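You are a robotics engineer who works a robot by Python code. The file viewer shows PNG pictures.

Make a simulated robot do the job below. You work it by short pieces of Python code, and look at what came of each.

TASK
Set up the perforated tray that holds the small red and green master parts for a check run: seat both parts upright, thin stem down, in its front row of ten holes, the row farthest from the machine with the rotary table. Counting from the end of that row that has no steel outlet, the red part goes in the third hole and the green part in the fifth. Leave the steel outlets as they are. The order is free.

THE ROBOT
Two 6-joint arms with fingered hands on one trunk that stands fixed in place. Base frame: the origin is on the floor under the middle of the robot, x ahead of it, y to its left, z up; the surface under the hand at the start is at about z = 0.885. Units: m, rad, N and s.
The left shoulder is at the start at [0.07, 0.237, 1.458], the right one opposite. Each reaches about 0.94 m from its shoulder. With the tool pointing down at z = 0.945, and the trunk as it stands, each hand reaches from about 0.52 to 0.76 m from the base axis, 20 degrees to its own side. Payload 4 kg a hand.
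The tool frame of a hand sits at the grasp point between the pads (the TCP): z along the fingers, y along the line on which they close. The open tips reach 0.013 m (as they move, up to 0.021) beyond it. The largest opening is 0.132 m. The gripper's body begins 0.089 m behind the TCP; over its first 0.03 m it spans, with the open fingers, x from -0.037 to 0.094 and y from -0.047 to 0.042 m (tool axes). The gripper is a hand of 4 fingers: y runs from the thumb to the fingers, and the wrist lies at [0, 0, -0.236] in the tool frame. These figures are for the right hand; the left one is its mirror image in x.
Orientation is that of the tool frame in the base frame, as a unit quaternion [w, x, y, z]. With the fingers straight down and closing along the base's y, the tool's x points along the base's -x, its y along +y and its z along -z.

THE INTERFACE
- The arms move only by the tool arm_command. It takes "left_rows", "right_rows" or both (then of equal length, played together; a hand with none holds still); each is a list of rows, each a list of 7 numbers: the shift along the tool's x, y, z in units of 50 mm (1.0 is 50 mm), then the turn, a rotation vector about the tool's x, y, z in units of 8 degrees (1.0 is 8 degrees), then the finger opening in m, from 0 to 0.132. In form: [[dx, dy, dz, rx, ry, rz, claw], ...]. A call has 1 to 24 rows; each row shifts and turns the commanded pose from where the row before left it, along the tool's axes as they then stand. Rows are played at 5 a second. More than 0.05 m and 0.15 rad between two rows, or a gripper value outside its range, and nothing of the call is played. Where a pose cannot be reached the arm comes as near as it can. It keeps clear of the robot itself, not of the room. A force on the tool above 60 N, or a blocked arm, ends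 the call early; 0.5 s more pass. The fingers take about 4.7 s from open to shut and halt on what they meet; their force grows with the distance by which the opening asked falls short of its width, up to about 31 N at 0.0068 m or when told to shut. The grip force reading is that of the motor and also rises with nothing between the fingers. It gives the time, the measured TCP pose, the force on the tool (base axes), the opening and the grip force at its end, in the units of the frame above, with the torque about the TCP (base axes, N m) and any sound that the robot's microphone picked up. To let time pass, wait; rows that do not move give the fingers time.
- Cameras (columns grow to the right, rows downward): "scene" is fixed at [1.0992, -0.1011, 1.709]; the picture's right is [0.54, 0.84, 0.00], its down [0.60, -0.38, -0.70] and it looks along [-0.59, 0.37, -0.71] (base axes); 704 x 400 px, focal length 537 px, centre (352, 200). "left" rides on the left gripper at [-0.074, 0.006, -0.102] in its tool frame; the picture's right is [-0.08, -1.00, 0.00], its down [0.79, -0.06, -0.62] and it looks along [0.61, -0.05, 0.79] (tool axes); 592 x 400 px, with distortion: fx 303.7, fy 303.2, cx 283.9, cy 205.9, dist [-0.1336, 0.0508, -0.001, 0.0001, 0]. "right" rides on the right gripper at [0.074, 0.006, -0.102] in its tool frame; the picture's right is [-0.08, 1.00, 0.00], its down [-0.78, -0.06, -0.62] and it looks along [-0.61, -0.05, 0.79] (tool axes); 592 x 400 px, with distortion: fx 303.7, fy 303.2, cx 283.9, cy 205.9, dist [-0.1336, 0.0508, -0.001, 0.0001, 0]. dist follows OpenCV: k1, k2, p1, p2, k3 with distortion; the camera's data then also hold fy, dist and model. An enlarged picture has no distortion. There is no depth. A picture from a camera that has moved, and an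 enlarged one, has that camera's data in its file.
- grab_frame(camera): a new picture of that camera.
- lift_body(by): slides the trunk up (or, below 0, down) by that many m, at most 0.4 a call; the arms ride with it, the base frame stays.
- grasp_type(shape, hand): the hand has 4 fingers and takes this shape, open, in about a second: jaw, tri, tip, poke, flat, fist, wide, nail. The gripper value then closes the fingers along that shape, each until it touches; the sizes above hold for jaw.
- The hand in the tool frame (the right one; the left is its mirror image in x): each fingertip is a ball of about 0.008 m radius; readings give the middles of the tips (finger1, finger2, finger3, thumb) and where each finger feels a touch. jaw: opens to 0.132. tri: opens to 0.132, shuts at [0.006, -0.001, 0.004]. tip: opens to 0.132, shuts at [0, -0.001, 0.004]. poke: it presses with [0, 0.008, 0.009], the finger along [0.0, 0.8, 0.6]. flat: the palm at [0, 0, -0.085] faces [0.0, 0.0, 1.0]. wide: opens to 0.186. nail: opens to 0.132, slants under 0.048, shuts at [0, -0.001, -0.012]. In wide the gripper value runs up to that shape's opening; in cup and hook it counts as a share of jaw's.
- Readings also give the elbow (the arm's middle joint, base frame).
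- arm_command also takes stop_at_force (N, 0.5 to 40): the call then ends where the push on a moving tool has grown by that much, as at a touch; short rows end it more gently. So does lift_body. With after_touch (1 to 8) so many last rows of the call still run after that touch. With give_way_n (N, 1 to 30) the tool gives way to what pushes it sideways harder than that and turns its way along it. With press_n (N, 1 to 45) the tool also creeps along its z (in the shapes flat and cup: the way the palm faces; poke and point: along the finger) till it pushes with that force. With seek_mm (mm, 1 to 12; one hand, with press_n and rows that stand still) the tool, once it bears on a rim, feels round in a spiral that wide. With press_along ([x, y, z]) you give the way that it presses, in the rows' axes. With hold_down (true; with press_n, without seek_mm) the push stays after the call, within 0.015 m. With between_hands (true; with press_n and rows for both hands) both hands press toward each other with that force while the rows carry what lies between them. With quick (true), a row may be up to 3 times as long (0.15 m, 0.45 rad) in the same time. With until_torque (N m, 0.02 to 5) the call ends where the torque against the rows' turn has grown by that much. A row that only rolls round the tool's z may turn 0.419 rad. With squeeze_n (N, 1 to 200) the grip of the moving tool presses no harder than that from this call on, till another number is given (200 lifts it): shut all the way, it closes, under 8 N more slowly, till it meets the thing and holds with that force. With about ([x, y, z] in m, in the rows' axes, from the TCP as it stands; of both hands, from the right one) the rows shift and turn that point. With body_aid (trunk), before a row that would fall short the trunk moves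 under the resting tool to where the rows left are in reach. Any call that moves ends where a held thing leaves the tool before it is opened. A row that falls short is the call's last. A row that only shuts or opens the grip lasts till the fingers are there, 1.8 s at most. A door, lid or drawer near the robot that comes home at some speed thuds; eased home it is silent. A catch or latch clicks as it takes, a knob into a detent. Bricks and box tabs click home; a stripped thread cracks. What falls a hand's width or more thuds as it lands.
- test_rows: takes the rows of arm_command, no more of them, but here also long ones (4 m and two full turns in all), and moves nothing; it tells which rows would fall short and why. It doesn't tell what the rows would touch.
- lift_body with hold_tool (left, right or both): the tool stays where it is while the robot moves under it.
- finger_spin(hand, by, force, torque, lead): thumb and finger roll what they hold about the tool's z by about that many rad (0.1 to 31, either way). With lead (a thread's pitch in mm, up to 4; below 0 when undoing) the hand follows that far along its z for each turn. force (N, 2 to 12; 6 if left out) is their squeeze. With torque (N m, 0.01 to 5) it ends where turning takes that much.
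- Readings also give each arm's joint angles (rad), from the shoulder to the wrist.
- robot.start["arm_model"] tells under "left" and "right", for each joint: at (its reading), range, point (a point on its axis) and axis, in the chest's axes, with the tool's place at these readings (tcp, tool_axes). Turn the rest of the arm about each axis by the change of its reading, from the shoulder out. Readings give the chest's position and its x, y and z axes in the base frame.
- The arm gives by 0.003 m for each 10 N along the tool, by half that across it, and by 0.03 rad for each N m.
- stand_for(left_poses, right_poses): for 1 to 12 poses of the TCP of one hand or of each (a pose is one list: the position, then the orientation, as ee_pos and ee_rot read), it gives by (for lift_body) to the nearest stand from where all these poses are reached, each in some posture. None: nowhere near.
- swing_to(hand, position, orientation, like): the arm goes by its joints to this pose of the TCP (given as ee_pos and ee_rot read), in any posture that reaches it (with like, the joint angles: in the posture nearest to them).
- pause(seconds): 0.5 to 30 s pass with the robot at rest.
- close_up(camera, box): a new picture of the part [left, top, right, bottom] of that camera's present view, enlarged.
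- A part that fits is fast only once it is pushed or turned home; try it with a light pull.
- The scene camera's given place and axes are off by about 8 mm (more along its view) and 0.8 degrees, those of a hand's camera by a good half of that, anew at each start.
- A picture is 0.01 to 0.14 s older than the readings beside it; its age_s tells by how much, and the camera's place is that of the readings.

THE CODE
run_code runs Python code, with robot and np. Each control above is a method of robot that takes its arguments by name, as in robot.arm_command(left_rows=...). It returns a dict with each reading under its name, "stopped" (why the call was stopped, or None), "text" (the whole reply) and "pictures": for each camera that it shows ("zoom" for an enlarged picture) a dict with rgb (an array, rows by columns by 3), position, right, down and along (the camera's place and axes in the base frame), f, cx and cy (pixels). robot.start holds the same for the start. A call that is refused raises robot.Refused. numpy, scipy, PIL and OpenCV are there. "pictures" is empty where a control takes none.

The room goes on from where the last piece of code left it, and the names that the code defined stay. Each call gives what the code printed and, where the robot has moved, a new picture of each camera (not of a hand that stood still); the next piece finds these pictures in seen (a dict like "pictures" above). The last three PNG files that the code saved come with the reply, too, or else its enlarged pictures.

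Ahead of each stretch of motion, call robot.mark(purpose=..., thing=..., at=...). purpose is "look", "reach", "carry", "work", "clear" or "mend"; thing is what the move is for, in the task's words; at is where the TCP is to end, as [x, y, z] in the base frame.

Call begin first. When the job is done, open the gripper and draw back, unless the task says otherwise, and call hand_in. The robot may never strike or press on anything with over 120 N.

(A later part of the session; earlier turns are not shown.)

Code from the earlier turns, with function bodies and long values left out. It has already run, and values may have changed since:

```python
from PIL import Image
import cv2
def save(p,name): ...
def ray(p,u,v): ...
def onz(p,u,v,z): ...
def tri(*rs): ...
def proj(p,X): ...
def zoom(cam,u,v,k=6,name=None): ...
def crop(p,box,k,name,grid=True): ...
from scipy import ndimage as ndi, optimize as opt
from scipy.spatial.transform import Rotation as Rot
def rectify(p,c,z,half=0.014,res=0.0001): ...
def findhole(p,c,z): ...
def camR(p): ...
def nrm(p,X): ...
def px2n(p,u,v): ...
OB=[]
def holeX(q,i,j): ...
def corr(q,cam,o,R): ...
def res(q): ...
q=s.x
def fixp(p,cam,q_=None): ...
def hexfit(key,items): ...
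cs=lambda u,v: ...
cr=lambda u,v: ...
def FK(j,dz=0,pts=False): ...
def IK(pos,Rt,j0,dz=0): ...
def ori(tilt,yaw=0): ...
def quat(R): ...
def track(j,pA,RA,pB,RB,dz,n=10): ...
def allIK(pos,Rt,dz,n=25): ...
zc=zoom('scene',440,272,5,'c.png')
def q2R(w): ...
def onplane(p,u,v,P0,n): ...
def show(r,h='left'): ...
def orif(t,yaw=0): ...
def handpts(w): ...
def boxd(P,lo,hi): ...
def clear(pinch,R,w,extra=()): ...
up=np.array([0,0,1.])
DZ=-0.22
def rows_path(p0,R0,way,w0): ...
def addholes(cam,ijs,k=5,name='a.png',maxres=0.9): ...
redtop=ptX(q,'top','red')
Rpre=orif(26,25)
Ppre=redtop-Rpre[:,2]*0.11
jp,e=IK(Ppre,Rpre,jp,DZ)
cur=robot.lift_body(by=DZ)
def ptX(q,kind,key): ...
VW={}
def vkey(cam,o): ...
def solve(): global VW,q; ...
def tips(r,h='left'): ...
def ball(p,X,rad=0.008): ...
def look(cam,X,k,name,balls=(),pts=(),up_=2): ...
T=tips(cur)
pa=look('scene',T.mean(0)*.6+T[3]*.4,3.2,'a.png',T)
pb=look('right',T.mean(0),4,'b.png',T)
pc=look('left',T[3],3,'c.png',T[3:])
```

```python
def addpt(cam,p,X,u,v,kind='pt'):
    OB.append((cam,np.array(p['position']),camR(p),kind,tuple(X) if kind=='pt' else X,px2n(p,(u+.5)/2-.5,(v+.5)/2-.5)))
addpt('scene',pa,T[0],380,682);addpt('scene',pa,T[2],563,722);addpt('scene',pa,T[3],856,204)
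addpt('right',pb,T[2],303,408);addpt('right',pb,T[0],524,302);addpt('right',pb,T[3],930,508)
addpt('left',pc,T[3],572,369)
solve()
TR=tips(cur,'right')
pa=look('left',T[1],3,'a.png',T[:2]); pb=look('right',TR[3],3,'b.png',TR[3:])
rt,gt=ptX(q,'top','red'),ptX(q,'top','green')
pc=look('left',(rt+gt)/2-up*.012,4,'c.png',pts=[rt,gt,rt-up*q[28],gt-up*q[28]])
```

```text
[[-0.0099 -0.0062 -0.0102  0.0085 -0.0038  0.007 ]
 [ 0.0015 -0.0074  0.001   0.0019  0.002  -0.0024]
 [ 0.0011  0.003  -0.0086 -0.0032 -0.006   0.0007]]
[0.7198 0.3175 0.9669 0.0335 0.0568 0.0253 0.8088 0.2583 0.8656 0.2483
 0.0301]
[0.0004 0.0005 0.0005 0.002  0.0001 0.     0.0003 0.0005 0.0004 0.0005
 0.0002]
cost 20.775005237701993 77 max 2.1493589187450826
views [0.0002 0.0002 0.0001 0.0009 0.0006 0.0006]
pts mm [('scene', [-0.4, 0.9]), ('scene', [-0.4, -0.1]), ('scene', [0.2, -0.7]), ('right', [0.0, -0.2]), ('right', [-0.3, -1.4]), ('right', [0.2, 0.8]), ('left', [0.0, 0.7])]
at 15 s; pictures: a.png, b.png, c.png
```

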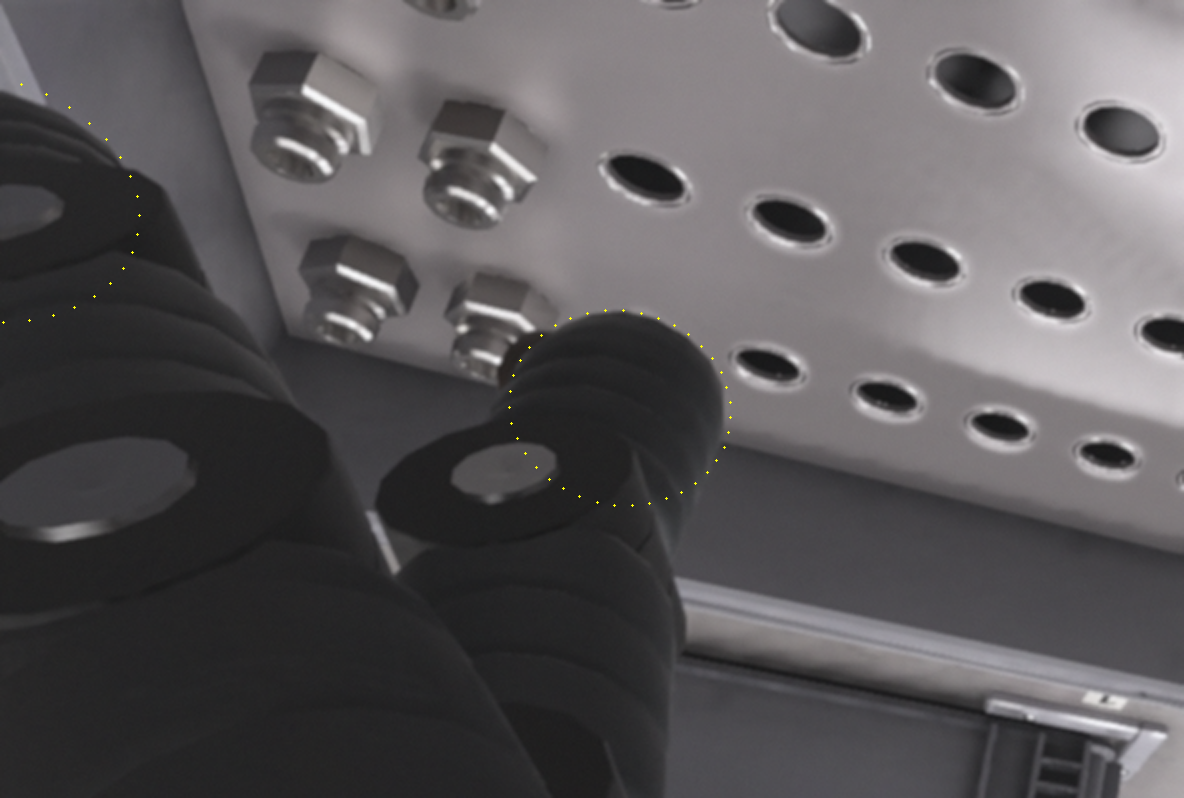

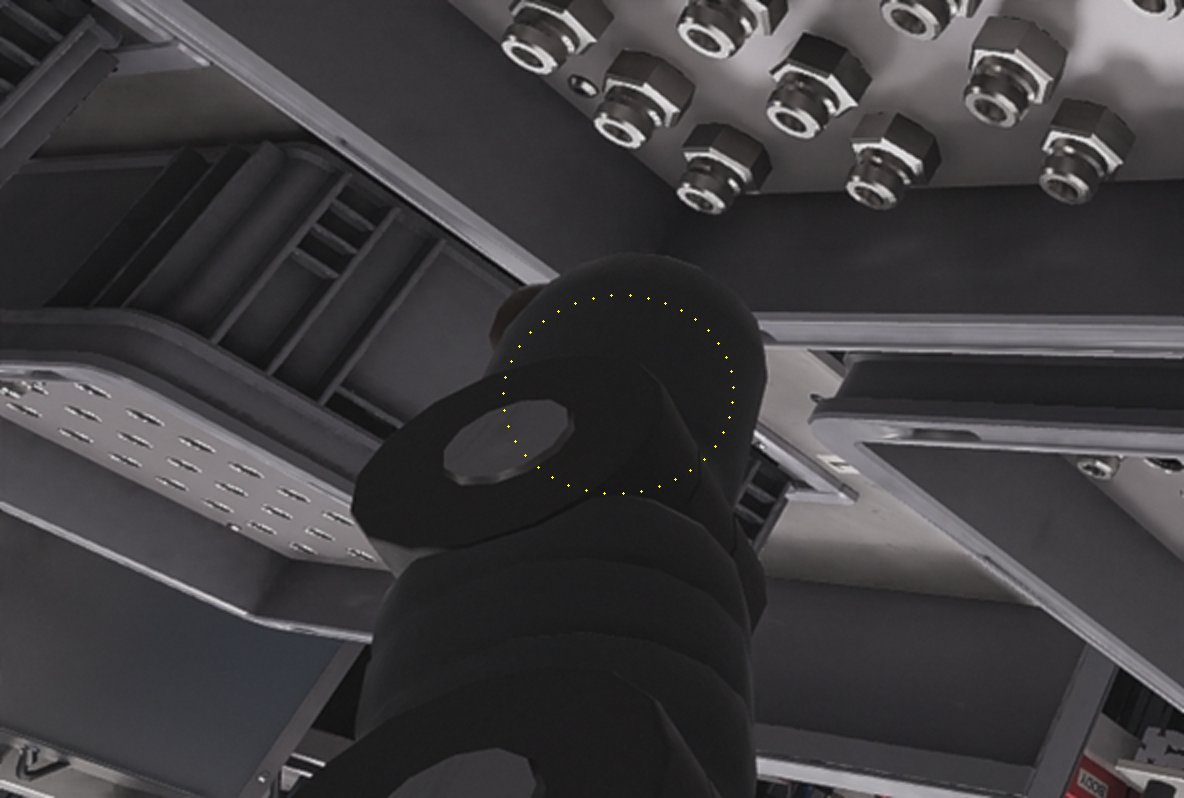

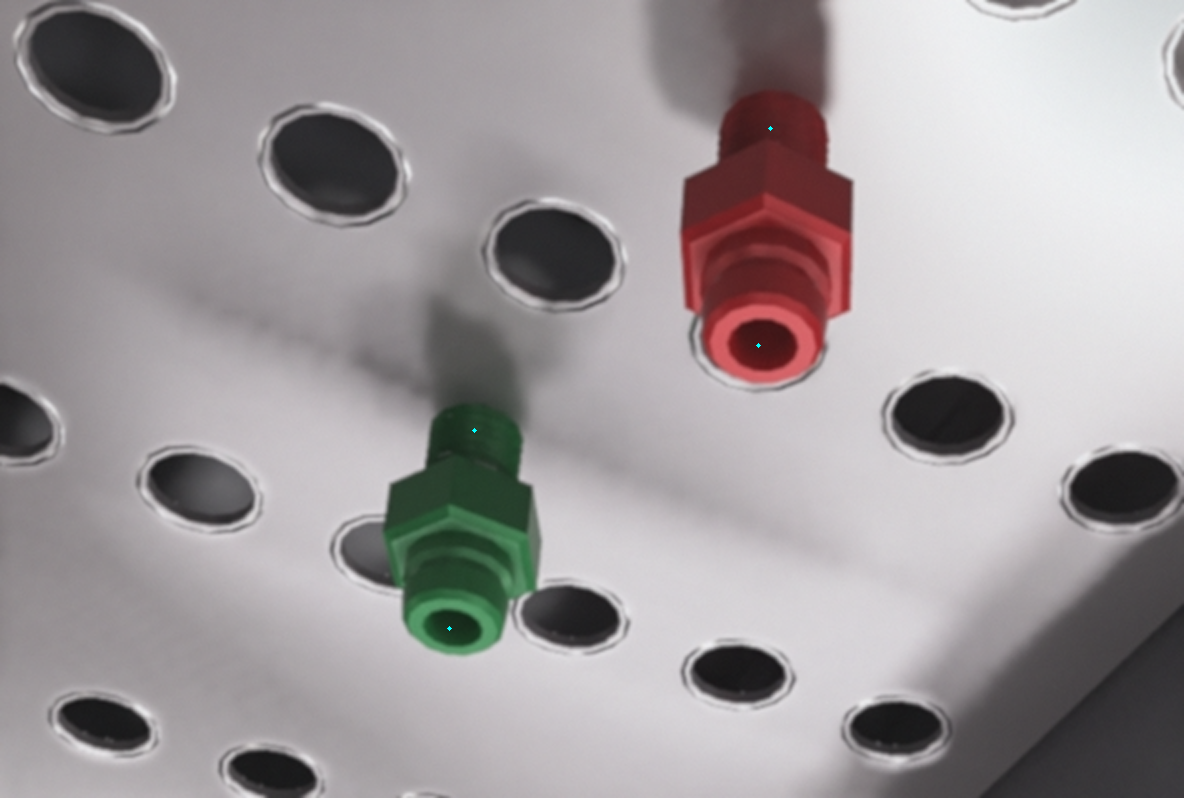

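```python
addpt('left',pa,T[1],617,407); addpt('right',pb,TR[3],632,368); addpt('left',pc,'red',762,344,'top'); addpt('left',pc,'green',452,628,'top')
solve()
def pose(r=None):
    r=cur if r is None else r
    return np.array(r['left_ee_pos']),q2R(r['left_ee_rot'])
def base(key): return ptX(q,'top',key)-up*q[28]
Rg=orif(23,28); PP=np.array([0,-0.0003,0.0075])
Pg=base('red')+up*0.033-Rg@PP
p0,R0=pose()
rows=rows_path(p0,R0,[(Pg-Rg[:,2]*0.012,Rg,0.030,17),(Pg,Rg,0.030,3)],0.132)
tx=robot.test_rows(left_rows=rows)['text']; print(Pg,tx)
if 'fall short' not in tx:
    robot.mark(purpose='reach',thing='red master part',at=Pg.tolist())
    cur=robot.arm_command(left_rows=rows); show(cur); CMD=(Pg,Rg)
    T=tips(cur); rt=ptX(q,'top','red')
    pa=look('left',rt,2,'a.png',T[[1,3]],[rt,base('red')]); pb=look('scene',rt+up*.02,5,'b.png',T[[1,3]],[rt]); pc=look('right',rt+up*.01,5,'c.png',T[[1,3]],[rt,base('red')])
```

```text
[[-0.0094 -0.0063 -0.0106  0.0086 -0.0045  0.0062]
 [ 0.0011 -0.0064  0.001   0.0033  0.0028 -0.0038]
 [ 0.0011  0.0032 -0.0086 -0.0032 -0.0051  0.0002]]
[0.7197 0.3176 0.967  0.0346 0.0569 0.0253 0.8088 0.2585 0.8657 0.2485
 0.0301]
[0.0004 0.0005 0.0004 0.0019 0.0001 0.     0.0003 0.0004 0.0003 0.0004
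 0.0001]
cost 23.702565863047354 81 max 2.4726165293798084
views [0.0002 0.0002 0.0001 0.0006 0.0007 0.0005]
pts mm [('scene', [-0.6, 0.9]), ('scene', [-0.6, -0.1]), ('scene', [0.2, -0.5]), ('right', [0.0, -0.5]), ('right', [-0.3, -1.7]), ('right', [0.1, 0.9]), ('left', [-0.1, 0.6]), ('left', [0.7, -0.1]), ('right', [-0.3, 1.0])]
[0.8063 0.2568 1.0069] every row is in reach
left fingertips at the last pose, as now bent (base frame): [[0.833, 0.155, 1.007], [0.844, 0.193, 1.001], [0.87, 0.175, 1.025], [0.773, 0.325, 1.003]]
stopped None
time 19.1
left_ee_pos [0.806, 0.2591, 1.0057]
left_ee_rot [-0.051, 0.951, 0.237, 0.193]
left_ft_force [0.0, 0.0, 1.1]
left_gripper_width 0.0291
left_gripper_force 0.1
left_fingertips [[-0.0225, 0.1011, -0.0098], [-0.0001, 0.0219, 0.005], [0.0227, 0.1006, -0.0104], [-0.0001, -0.0241, 0.0043]]
left_joint angles [1.1, -0.04, 0.0, 0.922, -0.22, -1.669, -1.11]
chest position [0.001, 0.001, 1.2376]
at 19 s; pictures: scene, left, a.png, b.png, c.png
```

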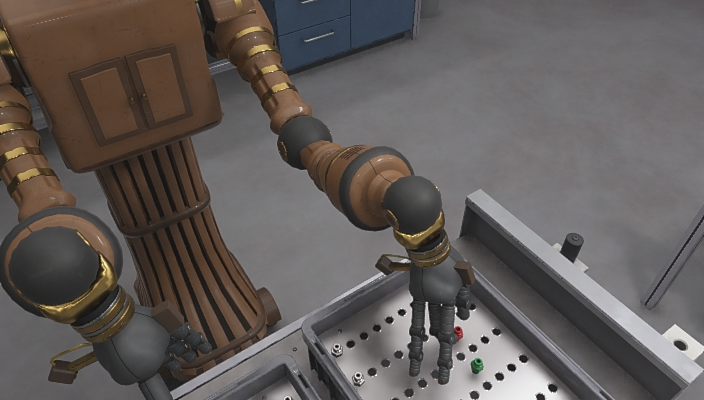

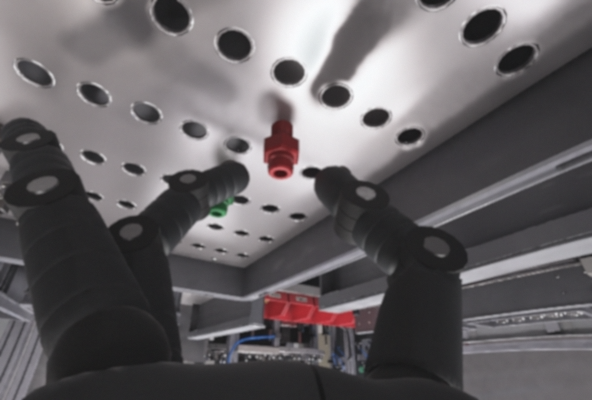

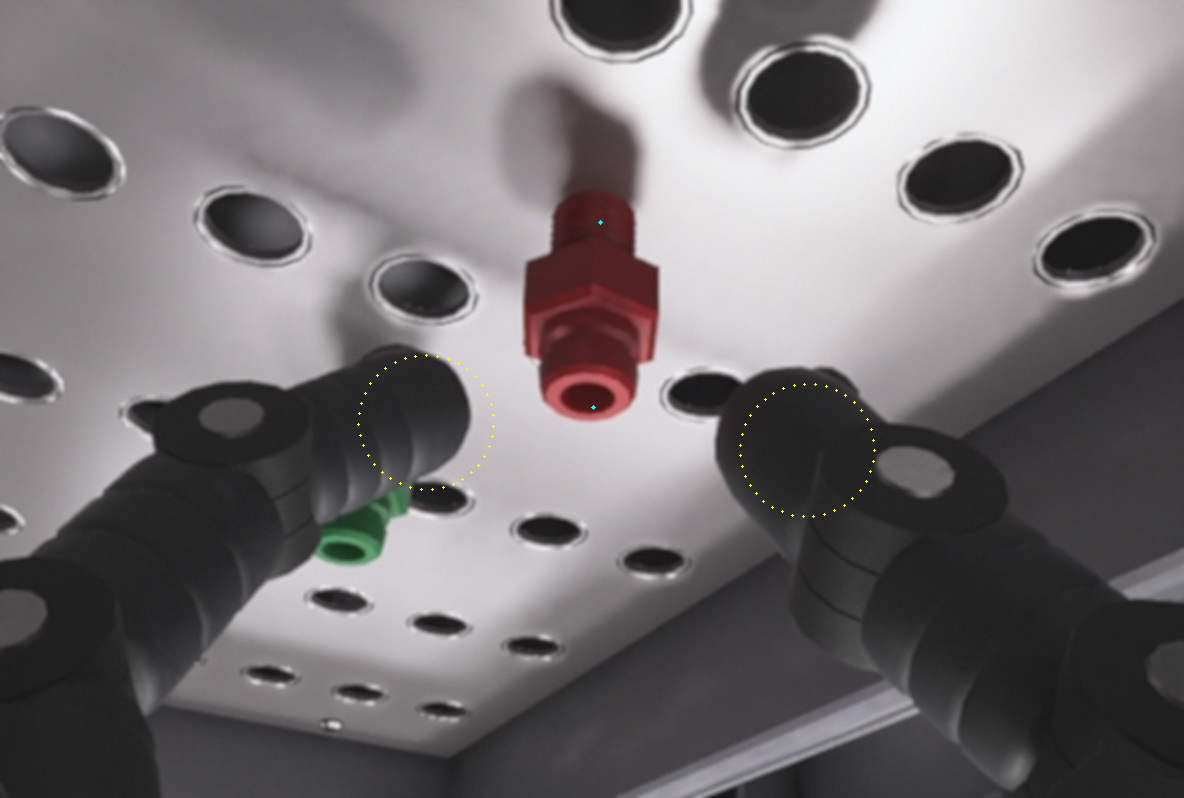

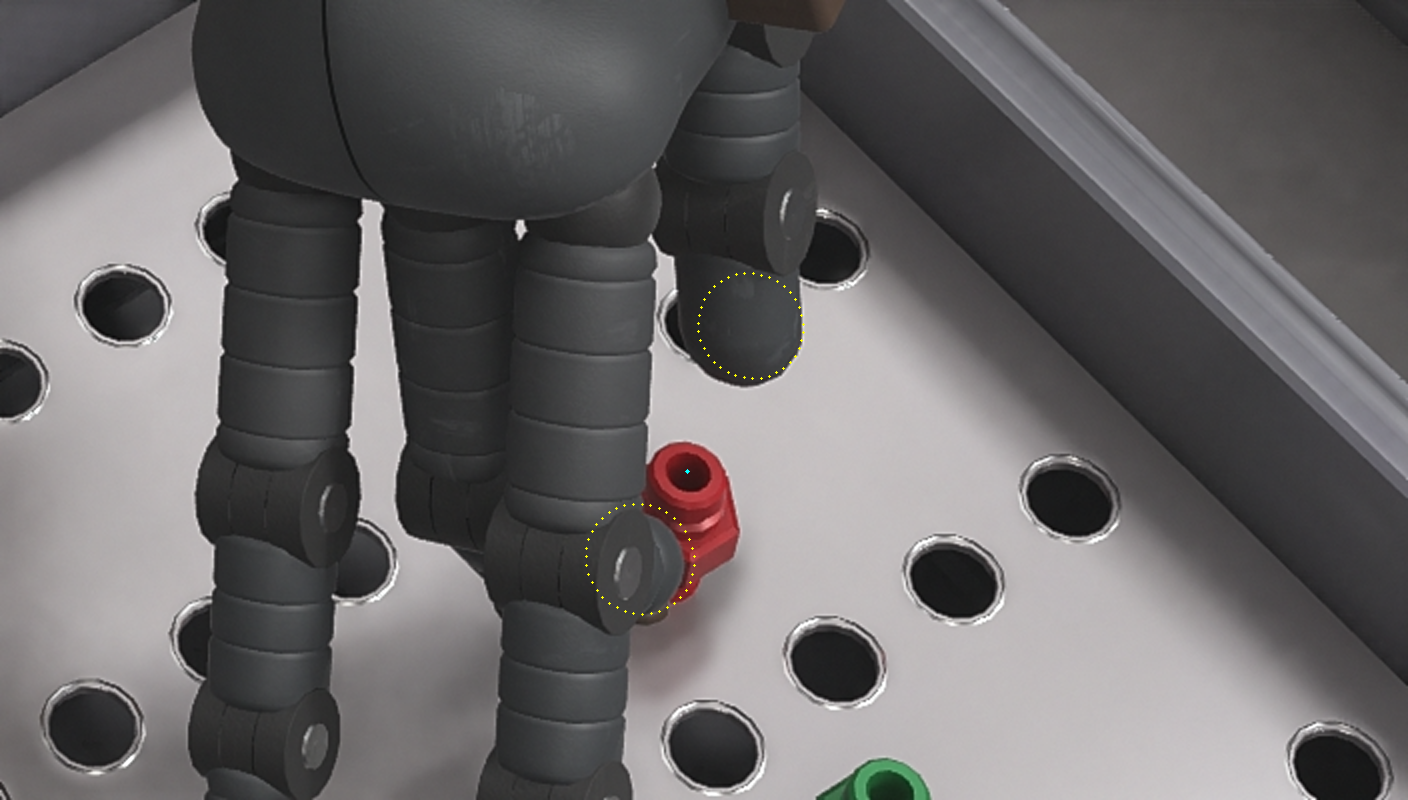

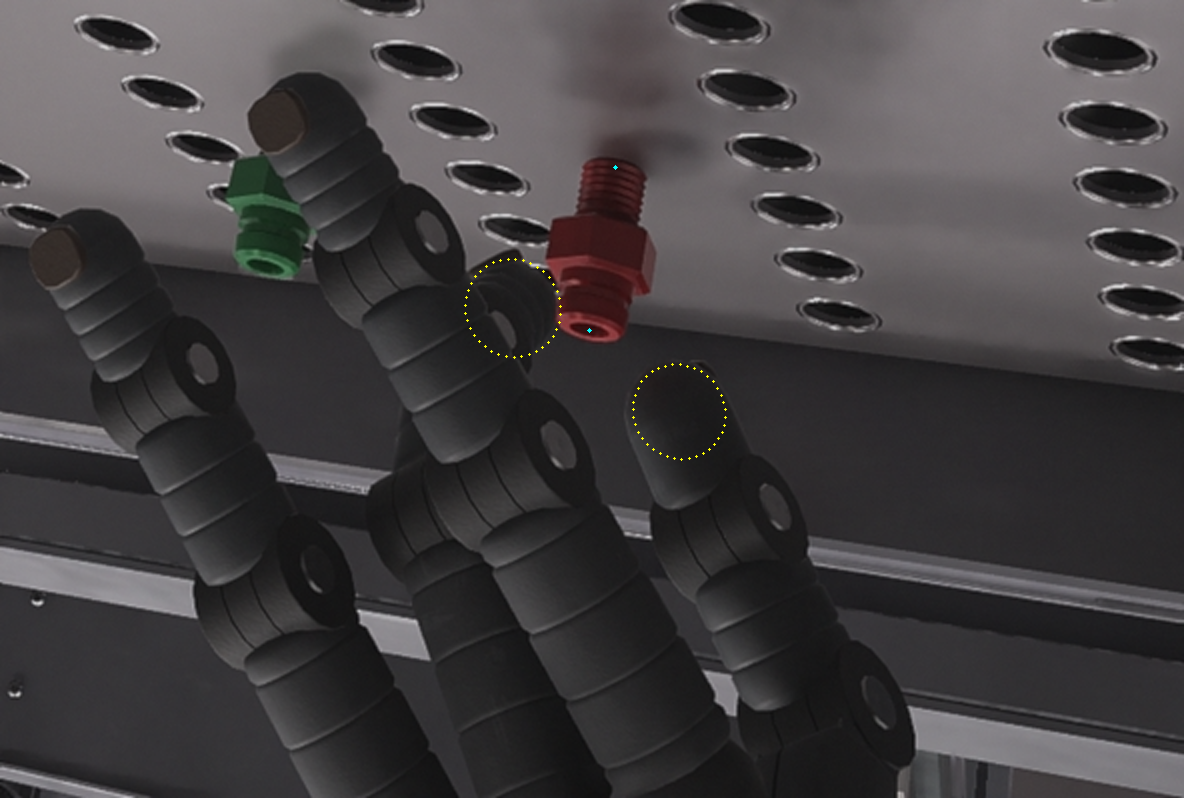

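```python
full=addholes('left',[(1,0),(1,1),(1,2),(1,3),(1,4),(2,0),(2,1),(2,2),(2,3),(2,4),(2,5),(2,6),(2,7),(3,3),(3,5)],2.5,None)
addpt('left',pa,'red',588,397,'top'); addpt('right',pc,'red',591,327,'top')
addpt('left',pa,T[3],795,445); addpt('left',pa,T[1],405,417); addpt('scene',pb,T[3],743,325); addpt('right',pc,T[3],680,414)
solve()
p0,R0=pose(); ff=fixp(full,'left')
for n,uv,x in (('th pip',(437,247),-.012),('th dip',(365,192),-.011),('f2 pip',(130,231),-.011),('f2 dip',(188,178),-.009),('f1 pip',(42,184),-.034),('f1 dip',(29,138),-.032)):
    X=onplane(ff,*uv,p0+R0[:,0]*x,R0[:,0]); print(n,R0.T@(X-p0))
for n,a,b in (('th pip',(437,247),(880,701)),('th dip',(365,192),(775,510)),('f1 pip',(42,184),(560,445)),('f1 dip',(29,138),(432,230))):
    X,e=tri(ray(ff,*a),ray(fixp(pc,'right'),b[0]/2,b[1]/2)); print(n,R0.T@(X-p0),e[0])
print('red top in tool',R0.T@(ptX(q,'top','red')-p0))
print('tips tri',[R0.T@(tri(ray(fixp(pa,'left'),a[0]/2,a[1]/2),ray(fixp(pc,'right'),b[0]/2,b[1]/2))[0]-p0) for a,b in (((795,445),(680,414)),((405,417),(509,305)))])
zcf=fixp(zc,'scene'); o=holeX(q,0,0); Rz=Rot.from_euler('z',q[21]).as_matrix()
print('wall bottom',[(onz(zcf,*a,q[20])-o)@Rz for a in ((358,156),(0,365),(620,398))])
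for z in (0.036,0.040,0.044): print(z,[(onz(zcf,*a,q[20]+z)-o)@Rz for a in ((0,298),(0,290),(0,255),(690,380))])
pd=look('right',holeX(q,0,4)+[-.02,0,.02],4,'a.png',pts=[o+Rz@[x,y,z] for x in(-.04,-.056) for y in np.arange(-.24,.03,.02) for z in (0.042,)]+[holeX(q,0,2),holeX(q,0,4)])
```

```text
(1, 1) [-0.6 -1.8] 6.81 0.41 | (1, 2) [-0.5 -1.6] 6.74 0.33 | (1, 3) [-0.5 -1.3] 6.82 0.32 | (1, 4) [-0.5 -1.1] 6.77 0.45 | (2, 3) [-0.9 -1.2] 6.61 0.53 | (2, 4) [-0.9 -1.1] 6.65 0.42 | (2, 5) [-0.9 -0.7] 6.65 0.81 | 
[[-0.0096 -0.0065 -0.0117  0.0086 -0.004   0.0064]
 [ 0.0012 -0.0066  0.0006  0.0035  0.0022 -0.0038]
 [ 0.002   0.0036 -0.0085 -0.0028 -0.0058  0.0007]]
[0.7197 0.3184 0.9663 0.0341 0.057  0.0254 0.8089 0.2591 0.866  0.2491
 0.0301]
[0.0003 0.0004 0.0003 0.0017 0.0001 0.     0.0003 0.0003 0.0003 0.0003
 0.0001]
cost 34.72397000355969 94 max 2.1430757435337333
views [0.0002 0.0005 0.0004 0.0005 0.0006 0.0009]
pts mm [('scene', [-0.8, 0.9]), ('scene', [-0.9, -0.2]), ('scene', [-0.3, -0.5]), ('right', [-0.1, -0.2]), ('right', [-0.4, -1.5]), ('right', [-0.1, 1.2]), ('left', [-0.6, 0.6]), ('left', [0.0, -0.0]), ('right', [-0.2, 1.3]), ('left', [0.2, -0.2]), ('left', [1.3, -0.2]), ('scene', [0.6, -0.0]), ('right', [0.0, -0.6])]
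th pip [-0.012  -0.0492 -0.0444]
th dip [-0.011  -0.0313 -0.0144]
f2 pip [-0.011   0.0491 -0.0439]
f2 dip [-0.009   0.0394 -0.0095]
f1 pip [-0.034   0.0627 -0.0528]
f1 dip [-0.032   0.0862 -0.0254]
th pip [-0.0118 -0.0492 -0.0446] 0.00022469823598019343
th dip [-0.0116 -0.0306 -0.0166] 0.000740325661570358
f1 pip [-0.0331  0.0636 -0.0521] 0.0003077251708839633
f1 dip [-0.0321  0.0858 -0.0261] 0.00018379559965824103
red top in tool [-0.0013  0.0014  0.0095]
tips tri [array([-0.0008, -0.0233,  0.0032]), array([-0.0005,  0.0235,  0.0046])]
wall bottom [array([-0.0406,  0.019 ,  0.    ]), array([-0.0417, -0.1366,  0.    ]), array([0.0845, 0.0232, 0.    ])]
0.036 [array([-0.0432, -0.1362,  0.036 ]), array([-0.0458, -0.1343,  0.036 ]), array([-0.057 , -0.1262,  0.036 ]), array([0.1054, 0.0239, 0.036 ])]
0.04 [array([-0.041 , -0.1379,  0.04  ]), array([-0.0435, -0.1361,  0.04  ]), array([-0.0547, -0.128 ,  0.04  ]), array([0.1069, 0.0213, 0.04  ])]
0.044 [array([-0.0387, -0.1396,  0.044 ]), array([-0.0412, -0.1378,  0.044 ]), array([-0.0524, -0.1298,  0.044 ]), array([0.1083, 0.0187, 0.044 ])]
at 19 s; pictures: a.png
```

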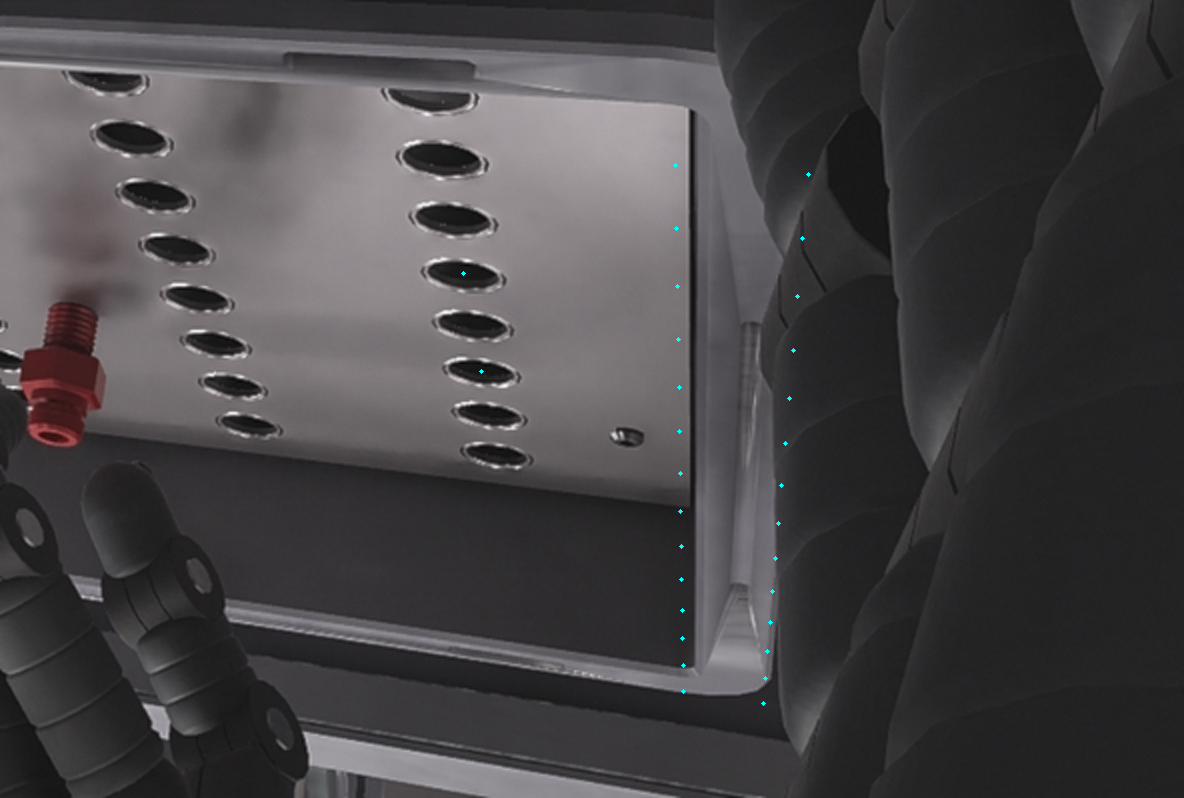

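```python
def handpts(w):
    d=(w-0.029)/2
    ch={'f2':[(0,.033,-.088,.0115),(0,.049+.3*d,-.044,.0115),(0,.039+.8*d,-.010,.010),(0,.0225+d,.005,.008)],
        'th':[(0,-.034,-.088,.013),(0,-.049-.3*d,-.0445,.0135),(0,-.031-.8*d,-.0155,.012),(0,-.024-d,.004,.0093)],
        'f1':[(-.023,.033,-.088,.0115),(-.023,.063,-.052,.0115),(-.023,.086,-.026,.010),(-.023,.101,-.0103,.008)],
        'f3':[(.023,.033,-.088,.0115),(.023,.063,-.052,.0115),(.023,.086,-.026,.010),(.023,.101,-.0103,.008)]}
    out={n:np.vstack([np.linspace(c[k],c[k+1],10) for k in range(3)]) for n,c in ch.items()}
    g=lambda x,y,z:np.array([[a,b,c,0] for a in np.linspace(*x,9) for b in np.linspace(*y,7) for c in np.linspace(*z,5)])
    out['palm']=g((-.04,.04),(-.047,.047),(-.138,-.085)); out['cam']=g((-.094,-.04),(-.015,.025),(-.125,-.089))
    return out,np.array([0,0,0.0045])
def clear(pinch,R,w,extra=()):
    hp,pp=handpts(w); Rz=Rot.from_euler('z',q[21]).as_matrix(); o=holeX(q,0,0); out={}
    for n,c in hp.items():
        W=(c[:,:3]-pp)@R.T+pinch; P=(W-o)@Rz
        ds=[boxd(P,(-.057,-.265,-.1),(-.0415,.036,.041)),boxd(P,(-.057,.020,-.1),(.345,.036,.041)),boxd(P,(-.057,-.265,-.1),(.345,-.248,.041))]
        for i in range(4):
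            dr=np.hypot(P[:,0]-i*q[22],P[:,1]+9*q[23])
            ds+=[np.hypot(np.maximum(dr-.010,0),np.maximum(P[:,2]-.009,0)),np.hypot(np.maximum(dr-.0065,0),np.maximum(P[:,2]-.0185,0))]
        for e,h in extra:
            E=(np.array(e)-o)@Rz; ds.append(boxd(P,(E[0]-.01,E[1]-.01,0),(E[0]+.01,E[1]+.01,h)))
        if n not in('f2','th'): ds.append(P[:,2])
        out[n]=round(float((np.min(ds,0)-c[:,3]).min())*1000,1)
    return out
sel=lambda d:(d['th'],d['f1'])
print('red pick hex',clear(base('red')+up*.018,orif(21,28),.029,[(base('green'),.03)]))
for t in (20,23):
    for yaw in (8,12,16): print('red',t,yaw,[(h,sel(clear(holeX(q,0,2)+up*h,orif(t,yaw),.024))) for h in (.0105,.0155)])
for t in (26,28,30,32):
    for yaw in (10,13,16,20): print('green',t,yaw,[(h,sel(clear(holeX(q,0,4)+up*h,orif(t,yaw),.022,[(holeX(q,0,2),.018)]))) for h in (.012,.0155,.020)])
for t,yaw in ((24,0),(26,0),(28,0),(26,15),(28,15),(28,25),(30,25),(32,25)):
    R=orif(t,yaw); P=base('green')+up*.025-R@[0,0,.0045]
    print(t,yaw,IK(P,R,jp,DZ)[0][3].round(2),robot.test_rows(left_rows=rows_path(p0,R0,[(P,R,.03,3)],.03))['text'].split('\n')[0][:170])
for t,yaw in ((18,28),(20,28)):
    R=orif(t,yaw); P=base('red')+up*.018-R@[0,0,.0045]; R2=orif(t,13)
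    print(t,robot.test_rows(left_rows=rows_path(p0,R0,[(P,R,.03,1),(holeX(q,0,2)+up*.04,R2,.03,3),(holeX(q,0,2)+up*.015,R2,.03,1),(holeX(q,0,2)+up*.05,R2,.03,1)],.03))['text'].split('\n')[0][:170])
```

```text
red pick hex {'f2': 27.0, 'th': 37.8, 'f1': 15.6, 'f3': 32.1, 'palm': 64.9, 'cam': 33.3}
red 20 8 [(0.0105, (11.2, 2.0)), (0.0155, (13.3, 4.3))]
red 20 12 [(0.0105, (8.5, 6.5)), (0.0155, (10.9, 9.1))]
red 20 16 [(0.0105, (6.0, 8.5)), (0.0155, (8.6, 13.5))]
red 23 8 [(0.0105, (8.8, -0.6)), (0.0155, (11.3, 1.9))]
red 23 12 [(0.0105, (6.3, 3.7)), (0.0155, (8.9, 6.4))]
red 23 16 [(0.0105, (3.9, 7.1)), (0.0155, (6.6, 10.8))]
green 26 10 [(0.012, (6.1, -0.4)), (0.0155, (7.8, 1.6)), (0.02, (9.9, 4.2))]
green 26 13 [(0.012, (4.3, 2.7)), (0.0155, (6.3, 4.8)), (0.02, (8.9, 7.5))]
green 26 16 [(0.012, (2.7, 5.8)), (0.0155, (4.7, 7.8)), (0.02, (7.4, 8.6))]
green 26 20 [(0.012, (0.7, 6.6)), (0.0155, (2.8, 8.4)), (0.02, (5.5, 9.3))]
green 28 10 [(0.012, (4.6, -2.3)), (0.0155, (6.6, -0.2)), (0.02, (9.2, 2.5))]
green 28 13 [(0.012, (2.9, 0.7)), (0.0155, (5.0, 2.9)), (0.02, (7.7, 5.7))]
green 28 16 [(0.012, (1.2, 3.7)), (0.0155, (3.4, 5.9)), (0.02, (6.1, 8.4))]
green 28 20 [(0.012, (-0.7, 6.1)), (0.0155, (1.5, 7.8)), (0.02, (4.3, 9.0))]
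green 30 10 [(0.012, (3.0, -4.1)), (0.0155, (5.1, -1.9)), (0.02, (7.8, 0.9))]
green 30 13 [(0.012, (1.4, -1.2)), (0.0155, (3.6, 1.1)), (0.02, (6.3, 4.0))]
green 30 16 [(0.012, (-0.2, 1.6)), (0.0155, (2.1, 4.0)), (0.02, (4.9, 7.0))]
green 30 20 [(0.012, (-2.1, 5.3)), (0.0155, (0.2, 7.2)), (0.02, (3.1, 8.8))]
green 32 10 [(0.012, (1.5, -6.0)), (0.0155, (3.7, -3.8)), (0.02, (6.5, -0.8))]
green 32 13 [(0.012, (-0.1, -3.1)), (0.0155, (2.1, -0.8)), (0.02, (5.0, 2.2))]
green 32 16 [(0.012, (-1.7, -0.4)), (0.0155, (0.7, 2.0)), (0.02, (3.7, 5.1))]
green 32 20 [(0.012, (-3.5, 3.4)), (0.0155, (-1.2, 5.8)), (0.02, (1.9, 8.7))]
24 0 0.39 every row is in reach
26 0 0.54 every row is in reach
28 0 0.64 every row is in reach
26 15 0.48 every row is in reach
28 15 0.59 every row is in reach
28 25 0.47 every row is in reach
30 25 0.57 every row is in reach
32 25 0.65 every row is in reach
18 every row is in reach
20 every row is in reach
at 19 s; pictures: scene
```

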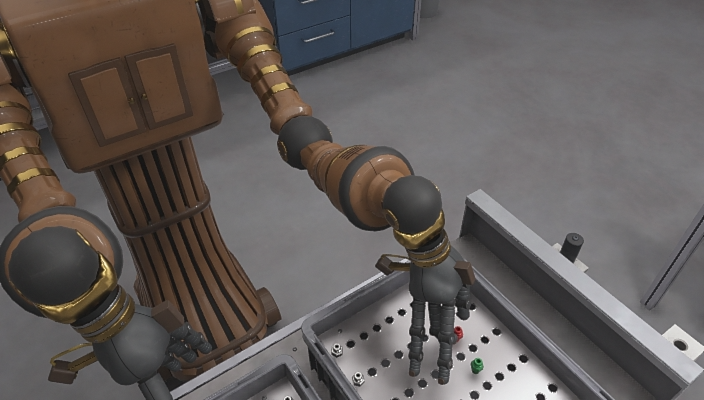

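```python
PP=np.array([-0.0004,0.0005,0.0042])
def go(way,w0,**kw):
    global cur
    p0,R0=pose(); rows=rows_path(p0,R0,way,w0)
    tx=robot.test_rows(left_rows=rows)['text']
    if 'fall short' in tx: print(tx); return False
    cur=robot.arm_command(left_rows=rows,**kw); show(cur)
    p,R=pose(); print('err mm',((p-way[-1][0])*1000).round(1),'deg',np.degrees(Rot.from_matrix(R@way[-1][1].T).as_rotvec()).round(2)); return True
Rg=orif(21,30); Pg=base('red')+up*0.0178-Rg@PP
robot.mark(purpose='reach',thing='red master part',at=Pg.tolist())
go([(Pg,Rg,0.026,4)],0.030)
p0,R0=pose(); print('hex centre in tool',R0.T@(base('red')+up*.0178-p0))
T=tips(cur); rt=ptX(q,'top','red')
pa=look('left',rt-up*.01,2.5,'a.png',T[[1,3]],[rt,base('red'),p0+R0@PP]); pc=look('right',rt,6,'c.png',T[[1,3]],[rt,base('red'),p0+R0@PP])
```

```text
stopped None
time 20.3
left_ee_pos [0.8086, 0.2568, 0.9872]
left_ee_rot [-0.046, 0.95, 0.255, 0.176]
left_ft_force [-0.3, -0.2, 0.1]
left_gripper_width 0.0272
left_gripper_force 0.2
left_fingertips [[-0.0234, 0.1017, -0.012], [-0.0001, 0.0219, 0.005], [0.023, 0.1018, -0.0111], [-0.0006, -0.023, 0.004]]
left_joint angles [1.122, -0.037, 0.0, 0.831, -0.204, -1.635, -1.061]
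chest position [-0.0002, -0.0006, 1.2368]
err mm [ 1.  -2.2 -1. ] deg [-0.14 -0.03  0.03]
hex centre in tool [ 0.0002 -0.0019  0.0034]
at 20 s; pictures: scene, left, a.png, c.png
```

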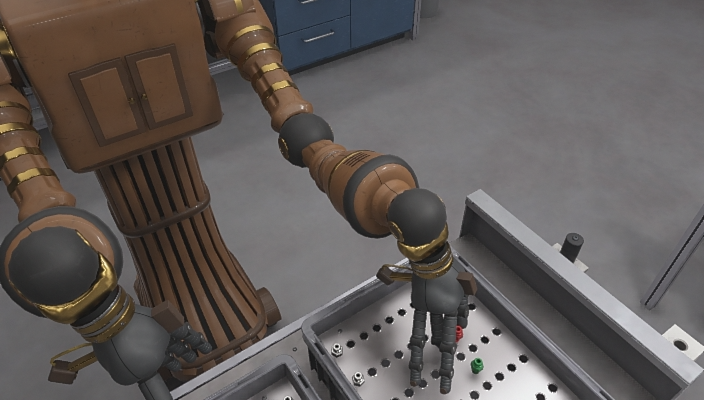

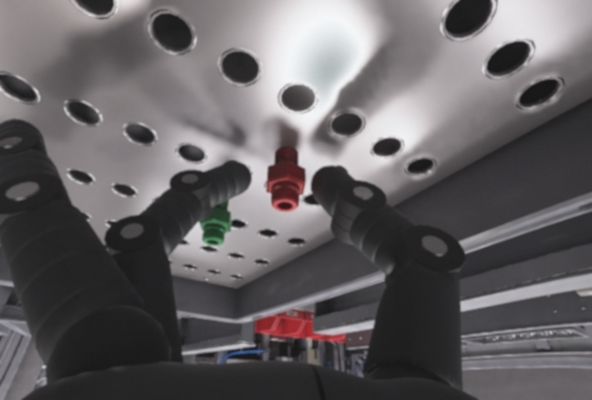

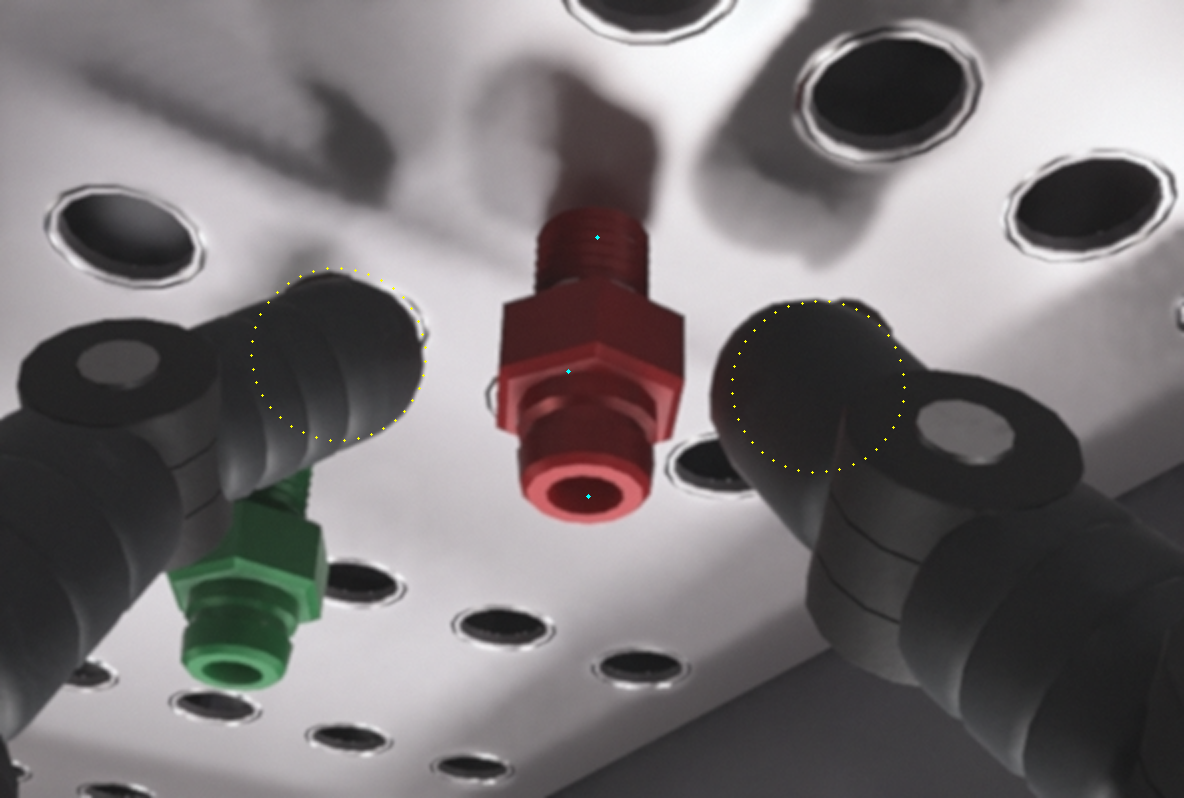

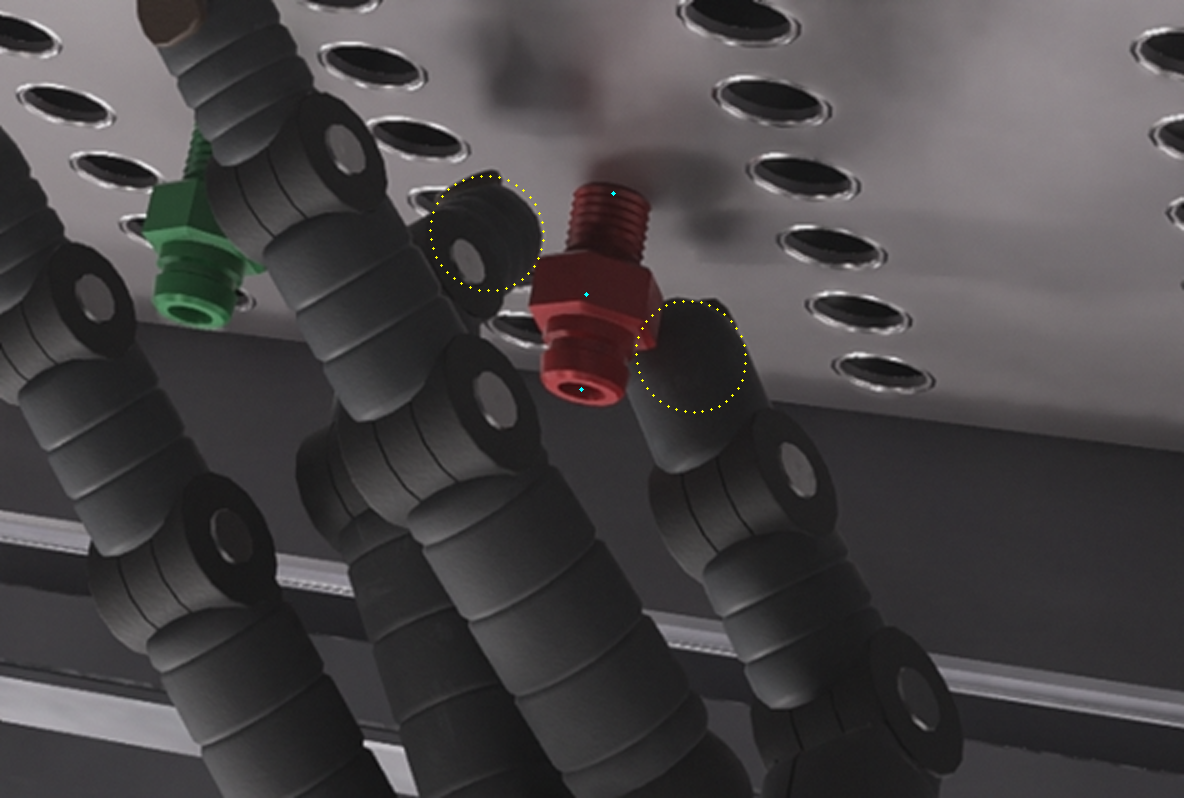

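```python
go([(Pg,Rg,0.023,2)],0.026)
p0,R0=pose(); hc=R0.T@(base('red')+up*.0178-p0); print('hex centre in tool',hc)
if np.abs(hc-PP).max()<0.0014:
    cur=robot.arm_command(left_rows=[[0,0,0,0,0,0,0.0]]*2,squeeze_n=10); show(cur)
p0,R0=pose(); T=tips(cur)
pa=look('left',rt-up*.01,2.5,'a.png',T[[1,3]],[rt,base('red'),p0+R0@PP]); pc=look('right',rt,6,'c.png',T[[1,3]],[rt,base('red'),p0+R0@PP])
```

```text
stopped None
time 21.3
left_ee_pos [0.8072, 0.2604, 0.9894]
left_ee_rot [-0.047, 0.949, 0.256, 0.177]
left_ft_force [-0.6, -0.7, -0.5]
left_gripper_width 0.0221
left_gripper_force 0.0
left_fingertips [[-0.0236, 0.0994, -0.01], [0.0002, 0.0203, 0.0056], [0.0229, 0.0997, -0.0099], [-0.0004, -0.0205, 0.0038]]
left_joint angles [1.117, -0.031, 0.0, 0.843, -0.202, -1.641, -1.066]
chest position [-0.0003, -0.0007, 1.2368]
err mm [-0.4  1.4  1.2] deg [-0.02 -0.13  0.18]
hex centre in tool [-0.0012  0.002   0.0052]
at 21 s; pictures: scene, left, a.png, c.png
```

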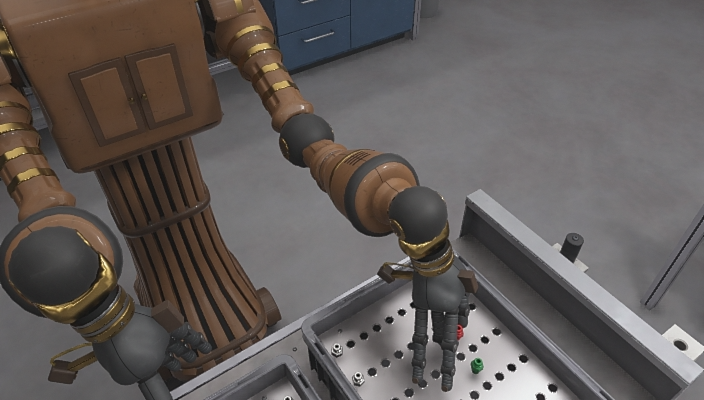

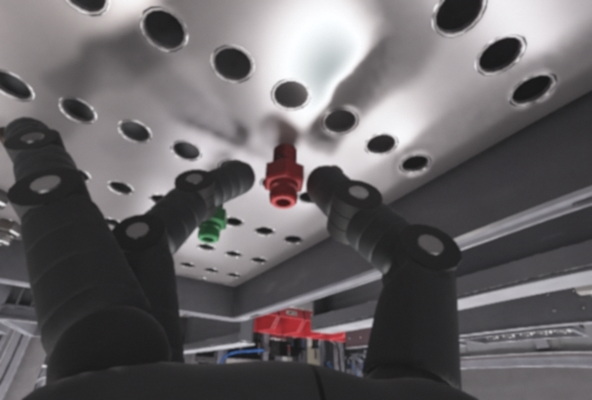

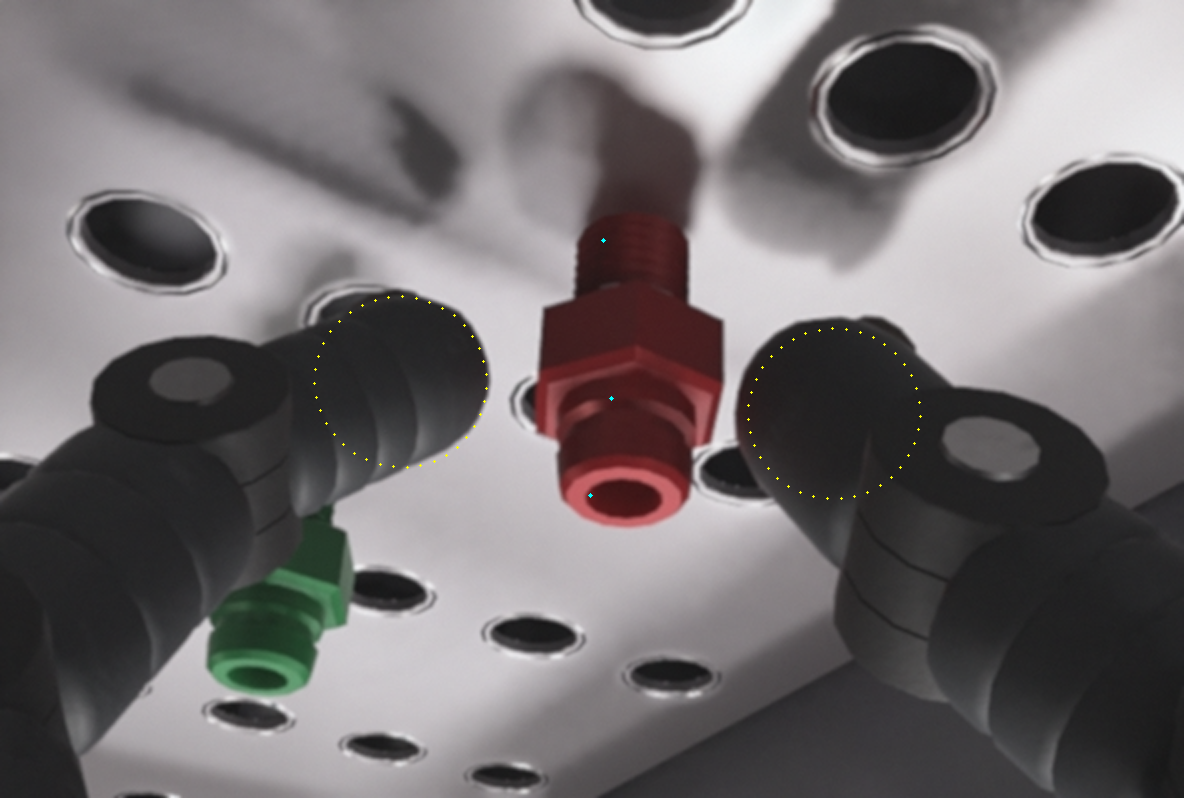

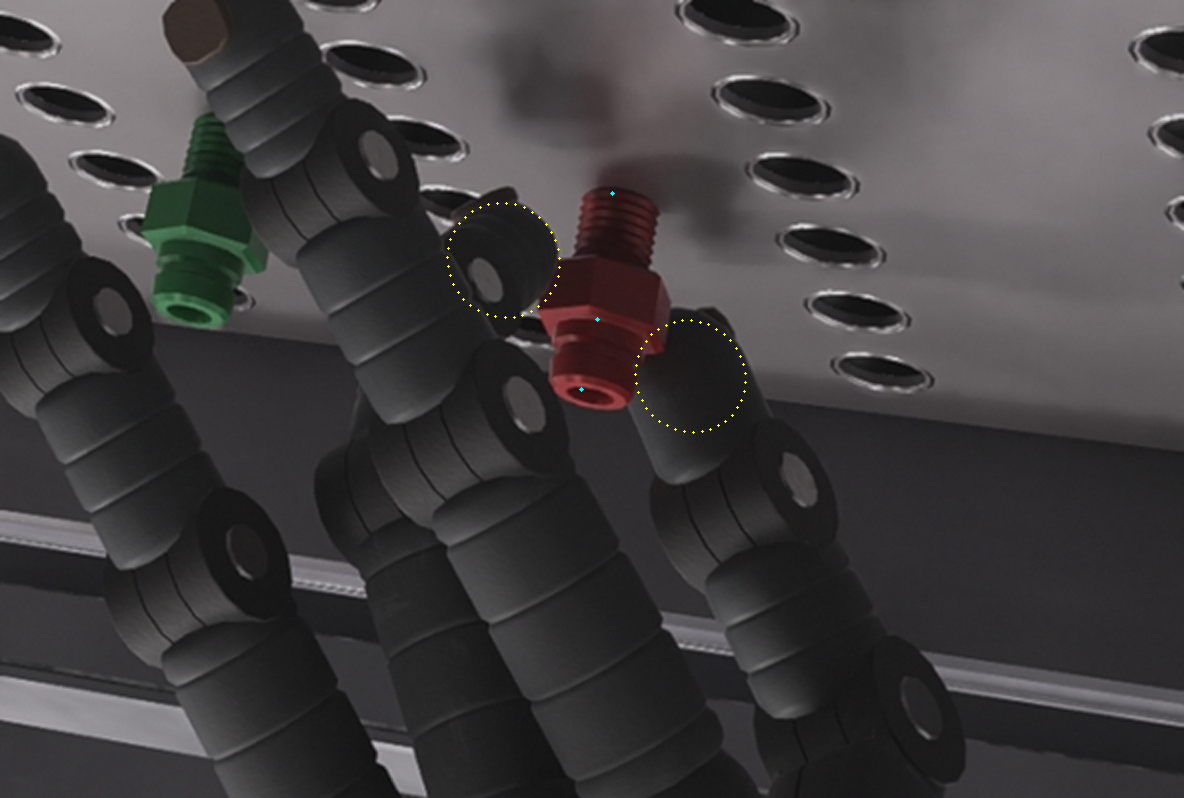

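```python
p0,R0=pose(); d=R0.T@np.array([0,0,-0.0007])/0.05
cur=robot.arm_command(left_rows=[[*map(float,d),0,0,0,0.0],[0,0,0,0,0,0,0.0],[0,0,0,0,0,0,0.0]],squeeze_n=10); show(cur); print(cur['text'])
p0,R0=pose(); T=tips(cur)
pa=look('left',rt-up*.01,2.5,'a.png',T[[1,3]],[rt,base('red'),p0+R0@PP]); pc=look('right',rt,6,'c.png',T[[1,3]],[rt,base('red'),p0+R0@PP])
```

```text
stopped None
time 23.0
left_ee_pos [0.8076, 0.2602, 0.989]
left_ee_rot [-0.046, 0.95, 0.255, 0.176]
left_ft_force [-0.8, 0.3, 0.4]
left_gripper_width 0.0128
left_gripper_force 10.1
left_fingertips [[-0.0236, 0.084, 0.0006], [-0.0007, 0.0136, 0.0052], [0.0233, 0.0816, 0.0018], [0.0004, -0.0164, 0.0028]]
left_joint angles [1.119, -0.031, 0.0, 0.84, -0.202, -1.639, -1.066]
chest position [-0.0002, -0.0006, 1.2368]
left_touch [None, [0.0, 0.008, 0.0044], None, [0.0001, -0.0091, 0.0028]]
time: 23.0
left_ee_pos: [0.8076, 0.2602, 0.989]
left_ee_rot: [-0.046, 0.95, 0.255, 0.176]
left_ft_force: [-0.8, 0.3, 0.4]
left_mean force: [0.02, -0.09, -0.29]
left_moment: [0.01, -0.02, 0.01]
left_gripper_width: 0.0128
left_gripper_force: 10.1
left_shape: tip
left_fingertips: [[-0.0236, 0.084, 0.0006], [-0.0007, 0.0136, 0.0052], [0.0233, 0.0816, 0.0018], [0.0004, -0.0164, 0.0028]]
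left_touch: [-, [0.0, 0.008, 0.0044], -, [0.0001, -0.0091, 0.0028]]
left_joint angles: [1.119, -0.031, 0.0, 0.84, -0.202, -1.639, -1.066]
left_elbow: [0.4062, 0.2242, 1.1106]
right_ee_pos: [0.7446, -0.1253, 1.0944]
right_ee_rot: [0.21, -0.615, 0.76, -0.005]
right_ft_force: [0.4, -0.1, -0.6]
right_mean force: [0.13, -0.23, -0.05]
right_moment: [0.0, -0.02, -0.03]
right_gripper_width: 0.1317
right_gripper_force: 0.1
right_shape: jaw
right_fingertips: [[0.0225, 0.0737, 0.0049], [0.0002, 0.0748, 0.0045], [-0.023, 0.075, 0.0049], [-0.0003, -0.0751, 0.0041]]
right_joint angles: [1.08, -0.106, 0.0, 1.25, 0.188, -1.965, -2.742]
right_elbow: [0.3997, -0.1986, 1.0985]
left joints allow a turn about the tool's z of: [1.92, -4.014]
trunk travel left (down, up): [-0.72, 0.22]
chest position: [-0.0002, -0.0006, 1.2368]
chest axes: [[1.0, 0.0001, -0.0005], [-0.0001, 1.0, 0.0], [0.0005, 0.0, 1.0]]
at 23 s; pictures: scene, left, a.png, c.png
```

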